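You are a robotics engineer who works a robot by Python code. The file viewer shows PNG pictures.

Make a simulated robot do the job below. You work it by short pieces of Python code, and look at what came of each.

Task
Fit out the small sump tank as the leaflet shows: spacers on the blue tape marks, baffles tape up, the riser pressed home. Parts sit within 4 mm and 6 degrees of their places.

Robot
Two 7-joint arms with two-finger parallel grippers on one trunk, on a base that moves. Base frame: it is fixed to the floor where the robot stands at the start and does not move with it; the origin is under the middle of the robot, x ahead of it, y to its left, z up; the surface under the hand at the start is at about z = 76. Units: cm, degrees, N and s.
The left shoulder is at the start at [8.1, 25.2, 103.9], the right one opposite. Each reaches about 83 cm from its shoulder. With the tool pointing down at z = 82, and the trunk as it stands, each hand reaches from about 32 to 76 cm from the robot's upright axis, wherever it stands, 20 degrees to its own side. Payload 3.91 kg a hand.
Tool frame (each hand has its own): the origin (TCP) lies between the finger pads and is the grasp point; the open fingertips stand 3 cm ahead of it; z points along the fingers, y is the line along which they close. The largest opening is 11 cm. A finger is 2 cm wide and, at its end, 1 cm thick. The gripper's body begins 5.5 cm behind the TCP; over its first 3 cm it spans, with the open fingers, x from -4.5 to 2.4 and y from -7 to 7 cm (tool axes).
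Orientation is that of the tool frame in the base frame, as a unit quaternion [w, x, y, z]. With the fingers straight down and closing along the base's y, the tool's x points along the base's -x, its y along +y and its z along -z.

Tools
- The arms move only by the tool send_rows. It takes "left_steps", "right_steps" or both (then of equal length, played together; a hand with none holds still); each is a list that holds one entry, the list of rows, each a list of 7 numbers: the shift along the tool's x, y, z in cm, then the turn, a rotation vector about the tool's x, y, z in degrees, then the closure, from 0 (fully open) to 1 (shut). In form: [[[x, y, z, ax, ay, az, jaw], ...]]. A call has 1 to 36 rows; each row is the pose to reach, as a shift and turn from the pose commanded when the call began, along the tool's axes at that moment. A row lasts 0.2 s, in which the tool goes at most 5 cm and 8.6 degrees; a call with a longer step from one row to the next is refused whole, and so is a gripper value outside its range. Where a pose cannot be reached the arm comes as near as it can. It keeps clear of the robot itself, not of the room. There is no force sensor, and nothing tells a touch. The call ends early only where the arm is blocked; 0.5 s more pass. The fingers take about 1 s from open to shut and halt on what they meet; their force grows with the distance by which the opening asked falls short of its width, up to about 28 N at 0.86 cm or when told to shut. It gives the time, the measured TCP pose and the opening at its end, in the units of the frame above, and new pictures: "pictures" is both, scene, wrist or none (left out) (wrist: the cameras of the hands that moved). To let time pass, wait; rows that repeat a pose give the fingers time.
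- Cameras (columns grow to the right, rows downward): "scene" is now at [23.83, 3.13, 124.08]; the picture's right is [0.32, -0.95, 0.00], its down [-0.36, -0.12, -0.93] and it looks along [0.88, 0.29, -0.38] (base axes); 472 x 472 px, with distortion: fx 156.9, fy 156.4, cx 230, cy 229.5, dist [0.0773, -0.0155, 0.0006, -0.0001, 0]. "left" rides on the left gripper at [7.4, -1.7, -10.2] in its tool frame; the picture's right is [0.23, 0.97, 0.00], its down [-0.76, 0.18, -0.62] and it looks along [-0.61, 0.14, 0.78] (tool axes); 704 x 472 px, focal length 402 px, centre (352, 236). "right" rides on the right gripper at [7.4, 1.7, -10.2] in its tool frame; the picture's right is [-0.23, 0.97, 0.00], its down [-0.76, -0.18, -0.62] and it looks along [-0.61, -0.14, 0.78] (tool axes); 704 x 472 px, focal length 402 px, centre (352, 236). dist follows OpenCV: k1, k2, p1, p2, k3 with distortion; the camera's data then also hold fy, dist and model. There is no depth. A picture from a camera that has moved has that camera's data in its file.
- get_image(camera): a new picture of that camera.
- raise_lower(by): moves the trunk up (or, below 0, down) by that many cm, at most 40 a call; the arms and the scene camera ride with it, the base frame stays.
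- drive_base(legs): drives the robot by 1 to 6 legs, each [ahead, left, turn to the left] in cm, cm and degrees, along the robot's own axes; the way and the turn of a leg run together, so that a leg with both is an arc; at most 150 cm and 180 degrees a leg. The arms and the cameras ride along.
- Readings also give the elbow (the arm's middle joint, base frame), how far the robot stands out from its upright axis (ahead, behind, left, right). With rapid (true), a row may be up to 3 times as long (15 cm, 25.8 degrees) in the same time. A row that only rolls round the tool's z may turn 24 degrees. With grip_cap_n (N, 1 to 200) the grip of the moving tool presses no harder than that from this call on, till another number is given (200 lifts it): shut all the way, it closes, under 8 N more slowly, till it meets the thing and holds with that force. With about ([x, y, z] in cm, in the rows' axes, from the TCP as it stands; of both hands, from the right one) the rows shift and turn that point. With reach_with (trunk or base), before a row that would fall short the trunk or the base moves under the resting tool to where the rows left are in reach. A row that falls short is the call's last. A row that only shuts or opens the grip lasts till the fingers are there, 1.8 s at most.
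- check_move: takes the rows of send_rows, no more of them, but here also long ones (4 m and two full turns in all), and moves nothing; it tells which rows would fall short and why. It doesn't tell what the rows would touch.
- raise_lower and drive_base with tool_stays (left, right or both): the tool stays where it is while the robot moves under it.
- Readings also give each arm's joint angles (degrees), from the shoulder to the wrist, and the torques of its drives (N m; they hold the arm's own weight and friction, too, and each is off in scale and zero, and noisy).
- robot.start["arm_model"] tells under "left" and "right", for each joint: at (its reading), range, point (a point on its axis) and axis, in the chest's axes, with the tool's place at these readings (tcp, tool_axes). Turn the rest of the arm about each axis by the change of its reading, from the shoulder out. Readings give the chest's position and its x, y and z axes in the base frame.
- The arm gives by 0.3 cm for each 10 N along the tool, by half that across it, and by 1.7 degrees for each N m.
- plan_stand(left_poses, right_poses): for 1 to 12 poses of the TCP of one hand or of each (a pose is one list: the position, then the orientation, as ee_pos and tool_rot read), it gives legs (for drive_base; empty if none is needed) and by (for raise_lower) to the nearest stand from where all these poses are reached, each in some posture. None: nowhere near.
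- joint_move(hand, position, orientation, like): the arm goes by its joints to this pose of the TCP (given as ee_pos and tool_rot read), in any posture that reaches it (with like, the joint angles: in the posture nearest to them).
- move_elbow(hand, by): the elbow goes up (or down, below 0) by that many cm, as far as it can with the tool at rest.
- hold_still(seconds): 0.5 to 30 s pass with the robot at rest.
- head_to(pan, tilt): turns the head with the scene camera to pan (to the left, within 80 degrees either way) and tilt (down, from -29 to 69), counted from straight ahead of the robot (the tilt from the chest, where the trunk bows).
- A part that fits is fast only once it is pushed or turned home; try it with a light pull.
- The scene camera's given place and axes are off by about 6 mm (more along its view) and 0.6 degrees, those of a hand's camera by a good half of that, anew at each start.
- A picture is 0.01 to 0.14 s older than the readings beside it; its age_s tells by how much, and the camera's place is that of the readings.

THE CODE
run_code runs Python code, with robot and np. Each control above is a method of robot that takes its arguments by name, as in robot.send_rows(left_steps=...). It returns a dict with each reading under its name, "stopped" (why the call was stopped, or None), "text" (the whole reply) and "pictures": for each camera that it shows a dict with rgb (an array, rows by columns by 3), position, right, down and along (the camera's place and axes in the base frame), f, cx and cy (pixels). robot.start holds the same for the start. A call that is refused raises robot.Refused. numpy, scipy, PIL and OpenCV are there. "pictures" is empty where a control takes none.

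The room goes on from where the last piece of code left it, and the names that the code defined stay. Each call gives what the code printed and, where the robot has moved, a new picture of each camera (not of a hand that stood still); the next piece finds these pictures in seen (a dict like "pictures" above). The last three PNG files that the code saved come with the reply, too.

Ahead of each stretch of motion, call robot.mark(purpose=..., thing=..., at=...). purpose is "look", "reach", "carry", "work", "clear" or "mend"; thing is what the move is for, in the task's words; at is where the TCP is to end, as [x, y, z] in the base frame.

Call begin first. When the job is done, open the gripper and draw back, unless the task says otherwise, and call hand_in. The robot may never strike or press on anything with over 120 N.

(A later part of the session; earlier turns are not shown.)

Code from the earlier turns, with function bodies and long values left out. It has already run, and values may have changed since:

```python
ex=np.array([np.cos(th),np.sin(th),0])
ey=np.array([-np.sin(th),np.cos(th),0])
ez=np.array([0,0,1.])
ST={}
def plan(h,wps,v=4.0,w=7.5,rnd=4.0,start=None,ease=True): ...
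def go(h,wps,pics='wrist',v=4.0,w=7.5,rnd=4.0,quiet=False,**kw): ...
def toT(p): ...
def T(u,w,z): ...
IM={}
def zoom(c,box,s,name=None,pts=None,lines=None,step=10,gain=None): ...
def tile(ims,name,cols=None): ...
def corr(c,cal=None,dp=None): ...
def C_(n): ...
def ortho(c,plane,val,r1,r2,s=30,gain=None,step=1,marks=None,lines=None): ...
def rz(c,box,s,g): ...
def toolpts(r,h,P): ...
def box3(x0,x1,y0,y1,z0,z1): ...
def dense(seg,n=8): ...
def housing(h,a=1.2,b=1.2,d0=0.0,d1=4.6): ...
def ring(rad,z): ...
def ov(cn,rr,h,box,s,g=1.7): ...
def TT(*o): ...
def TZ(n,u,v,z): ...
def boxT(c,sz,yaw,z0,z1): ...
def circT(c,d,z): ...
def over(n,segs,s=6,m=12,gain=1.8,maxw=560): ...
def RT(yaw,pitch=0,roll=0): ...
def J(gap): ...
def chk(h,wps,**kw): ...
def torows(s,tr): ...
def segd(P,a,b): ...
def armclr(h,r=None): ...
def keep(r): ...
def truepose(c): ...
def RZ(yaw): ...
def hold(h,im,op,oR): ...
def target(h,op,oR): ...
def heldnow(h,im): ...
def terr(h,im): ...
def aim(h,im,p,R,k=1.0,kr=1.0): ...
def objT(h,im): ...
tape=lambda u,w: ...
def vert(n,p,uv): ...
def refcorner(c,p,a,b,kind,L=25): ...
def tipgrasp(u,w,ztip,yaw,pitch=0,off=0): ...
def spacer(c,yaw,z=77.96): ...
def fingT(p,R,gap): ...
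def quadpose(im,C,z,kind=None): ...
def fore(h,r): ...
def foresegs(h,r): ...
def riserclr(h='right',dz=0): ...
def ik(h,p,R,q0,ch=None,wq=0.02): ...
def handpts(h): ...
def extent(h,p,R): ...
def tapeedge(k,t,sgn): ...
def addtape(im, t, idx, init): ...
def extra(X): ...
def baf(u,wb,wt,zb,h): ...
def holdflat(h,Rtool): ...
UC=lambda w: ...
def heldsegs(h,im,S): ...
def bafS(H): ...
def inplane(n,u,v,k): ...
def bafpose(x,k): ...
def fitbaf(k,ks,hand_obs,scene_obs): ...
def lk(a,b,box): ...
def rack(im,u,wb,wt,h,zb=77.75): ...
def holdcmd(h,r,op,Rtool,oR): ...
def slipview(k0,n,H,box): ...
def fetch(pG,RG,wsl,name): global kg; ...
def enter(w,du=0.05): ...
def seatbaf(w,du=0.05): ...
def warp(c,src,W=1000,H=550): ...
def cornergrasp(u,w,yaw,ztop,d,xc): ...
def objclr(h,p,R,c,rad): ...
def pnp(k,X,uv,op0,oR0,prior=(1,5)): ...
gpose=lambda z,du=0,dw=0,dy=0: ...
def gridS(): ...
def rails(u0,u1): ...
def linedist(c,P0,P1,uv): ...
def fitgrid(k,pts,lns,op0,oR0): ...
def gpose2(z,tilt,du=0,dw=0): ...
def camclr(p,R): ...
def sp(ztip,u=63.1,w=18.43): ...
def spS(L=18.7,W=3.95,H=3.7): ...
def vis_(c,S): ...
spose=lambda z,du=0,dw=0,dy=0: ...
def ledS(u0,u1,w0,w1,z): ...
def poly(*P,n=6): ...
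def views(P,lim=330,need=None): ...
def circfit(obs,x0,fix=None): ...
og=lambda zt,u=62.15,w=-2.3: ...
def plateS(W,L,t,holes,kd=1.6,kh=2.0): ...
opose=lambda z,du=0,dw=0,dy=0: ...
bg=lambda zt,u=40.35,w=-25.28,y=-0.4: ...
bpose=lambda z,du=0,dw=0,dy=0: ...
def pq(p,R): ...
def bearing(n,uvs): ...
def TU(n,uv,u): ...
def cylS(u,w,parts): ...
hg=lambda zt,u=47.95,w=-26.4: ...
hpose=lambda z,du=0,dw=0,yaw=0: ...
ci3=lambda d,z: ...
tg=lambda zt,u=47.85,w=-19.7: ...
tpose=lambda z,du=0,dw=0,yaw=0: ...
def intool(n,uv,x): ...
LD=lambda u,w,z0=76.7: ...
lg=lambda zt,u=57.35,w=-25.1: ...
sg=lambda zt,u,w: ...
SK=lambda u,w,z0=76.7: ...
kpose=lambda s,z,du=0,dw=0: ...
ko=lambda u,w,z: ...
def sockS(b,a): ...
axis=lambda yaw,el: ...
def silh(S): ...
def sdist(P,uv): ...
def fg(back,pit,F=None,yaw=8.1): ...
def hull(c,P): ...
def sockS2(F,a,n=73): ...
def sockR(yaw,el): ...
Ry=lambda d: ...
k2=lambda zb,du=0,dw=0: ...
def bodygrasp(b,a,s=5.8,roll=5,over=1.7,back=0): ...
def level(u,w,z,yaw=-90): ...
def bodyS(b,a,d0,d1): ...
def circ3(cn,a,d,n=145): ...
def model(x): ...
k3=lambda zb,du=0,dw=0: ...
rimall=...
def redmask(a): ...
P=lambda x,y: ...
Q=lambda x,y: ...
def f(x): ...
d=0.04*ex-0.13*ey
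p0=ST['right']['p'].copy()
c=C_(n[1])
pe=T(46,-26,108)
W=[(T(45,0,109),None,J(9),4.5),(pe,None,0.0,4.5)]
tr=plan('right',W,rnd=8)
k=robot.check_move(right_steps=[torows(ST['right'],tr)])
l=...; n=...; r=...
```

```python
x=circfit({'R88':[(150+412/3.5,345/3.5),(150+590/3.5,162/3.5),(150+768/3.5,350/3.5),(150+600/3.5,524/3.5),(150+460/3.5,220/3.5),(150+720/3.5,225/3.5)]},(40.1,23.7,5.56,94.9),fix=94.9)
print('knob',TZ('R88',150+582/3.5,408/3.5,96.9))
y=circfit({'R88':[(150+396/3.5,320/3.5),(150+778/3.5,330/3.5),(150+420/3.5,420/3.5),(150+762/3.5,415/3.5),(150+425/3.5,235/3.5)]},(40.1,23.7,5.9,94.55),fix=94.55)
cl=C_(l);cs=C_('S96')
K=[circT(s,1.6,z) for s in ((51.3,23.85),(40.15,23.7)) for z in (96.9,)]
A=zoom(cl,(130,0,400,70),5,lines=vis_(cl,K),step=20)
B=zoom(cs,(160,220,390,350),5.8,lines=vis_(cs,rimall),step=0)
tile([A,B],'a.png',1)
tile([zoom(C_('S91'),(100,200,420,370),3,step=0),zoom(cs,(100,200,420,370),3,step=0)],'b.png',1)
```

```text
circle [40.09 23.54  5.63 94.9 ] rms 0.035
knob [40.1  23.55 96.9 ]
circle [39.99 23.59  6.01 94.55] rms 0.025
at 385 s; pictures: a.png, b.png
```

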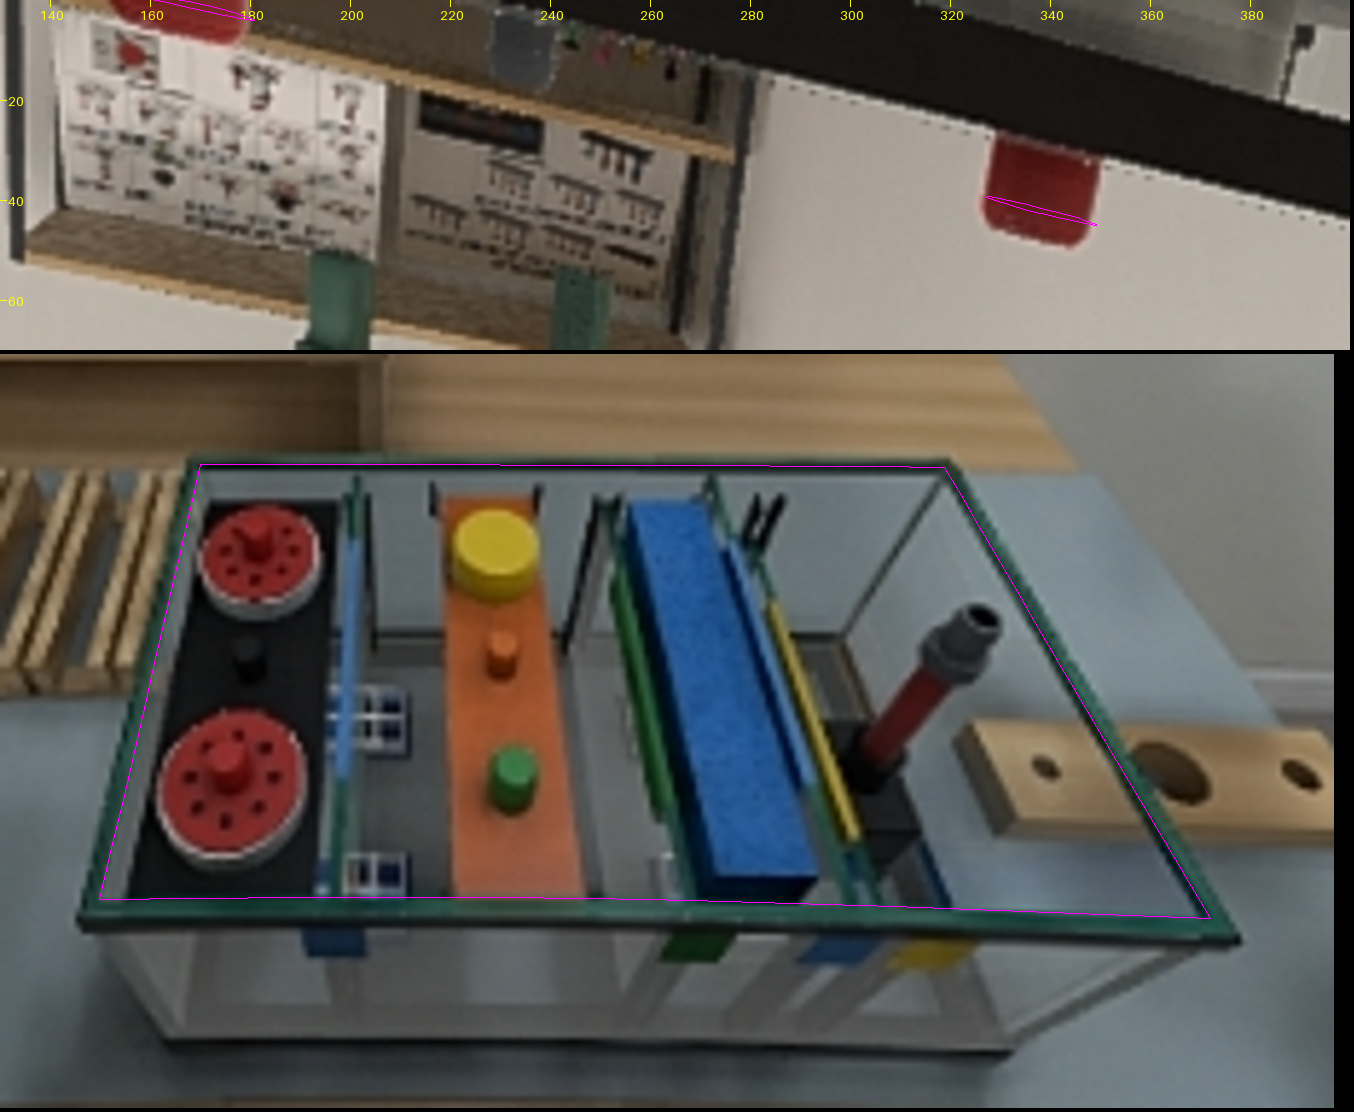

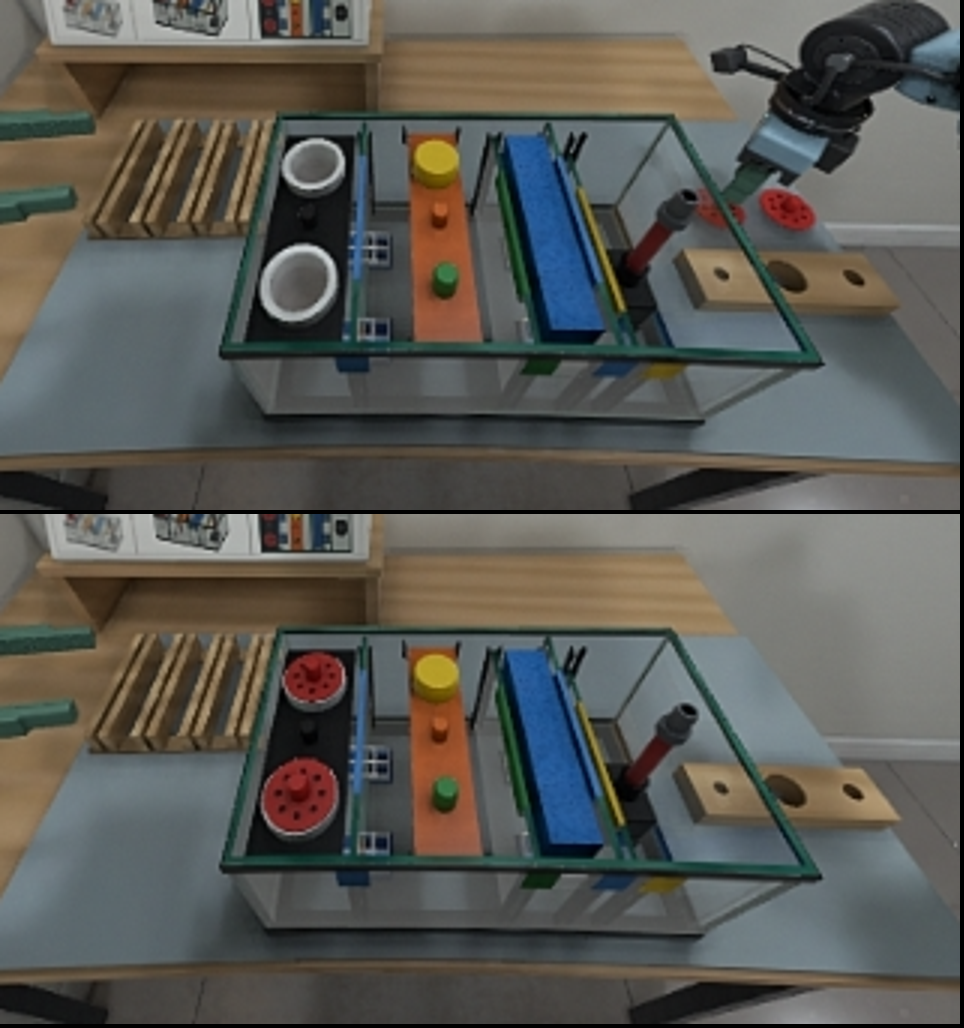

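```python
print(toT(cl['position']))
A=zoom(cl,(130,0,460,70),4.5,lines=vis_(cl,K)+[(q,(0,255,255)) for q in vis_(cl,rimall)],step=20,gain=1.6);A.save('a.png')
# scale ratio lid/sock gives height difference: R82 (held, down), R83 (released)
for nm,lp,sp in [('R83',[(304,101),(364,41.5),(423,101),(363,161),(322,59),(405,59),(322,144)],[(300.3,98),(427,98),(306,124),(421.5,124)])]:
    for z in (94.7,94.9,95.1,95.3,95.6):
        print(z,end=' ');circfit({nm:lp},(51.3,24,5.56,z),fix=z)
    print('tcp',toT(truepose(IM[nm])[0]))
print(toT(truepose(IM['R82'])[0]),toT(truepose(IM['R78'])[0]))
print([ (k,IM[k]['r']['right_joint torques']) for k in ('R80','R81','R82','R86','R87')])
```

```text
[42.46 54.37 95.56]
94.7 circle [51.14 23.73  5.69 94.7 ] rms 0.023
94.9 circle [51.2  23.77  5.63 94.9 ] rms 0.023
95.1 circle [51.27 23.82  5.57 95.1 ] rms 0.023
95.3 circle [51.33 23.86  5.51 95.3 ] rms 0.022
95.6 circle [51.42 23.92  5.42 95.6 ] rms 0.022
tcp [ 51.22  23.76 103.82]
[51.28 23.74 98.32] [ 57.44 -25.15  85.18]
[('R80', [17.59, 3.89, 7.58, -1.98, -0.15, -0.09, -0.03]), ('R81', [17.83, 3.41, 7.9, -1.53, -0.09, -0.03, -0.05]), ('R82', [17.76, 2.96, 7.39, -1.79, -0.04, 0.05, 0.0]), ('R86', [14.7, 4.49, 7.67, -2.1, -0.15, -0.05, -0.04]), ('R87', [15.53, 4.3, 8.06, -2.04, 0.0, 0.11, -0.14])]
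at 385 s; pictures: a.png
```

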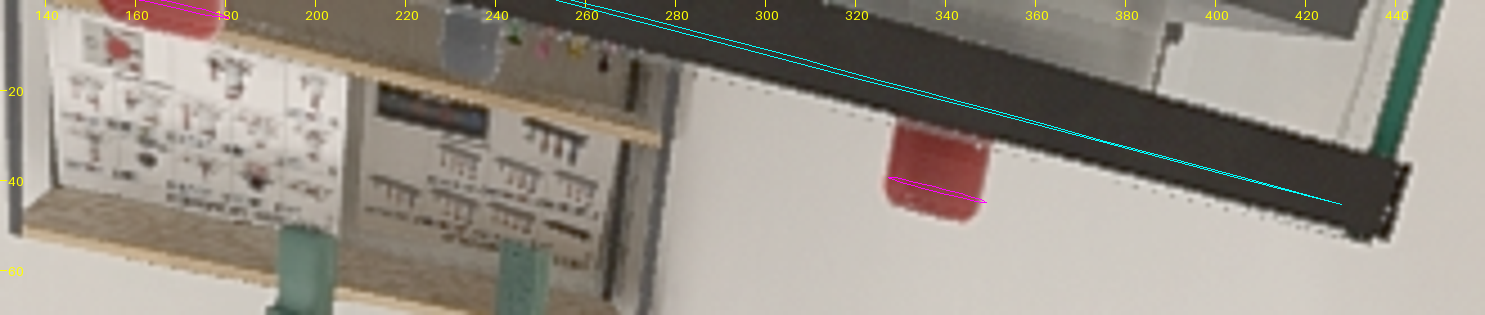

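Request:
hand_in()

```text
Handed in.
```

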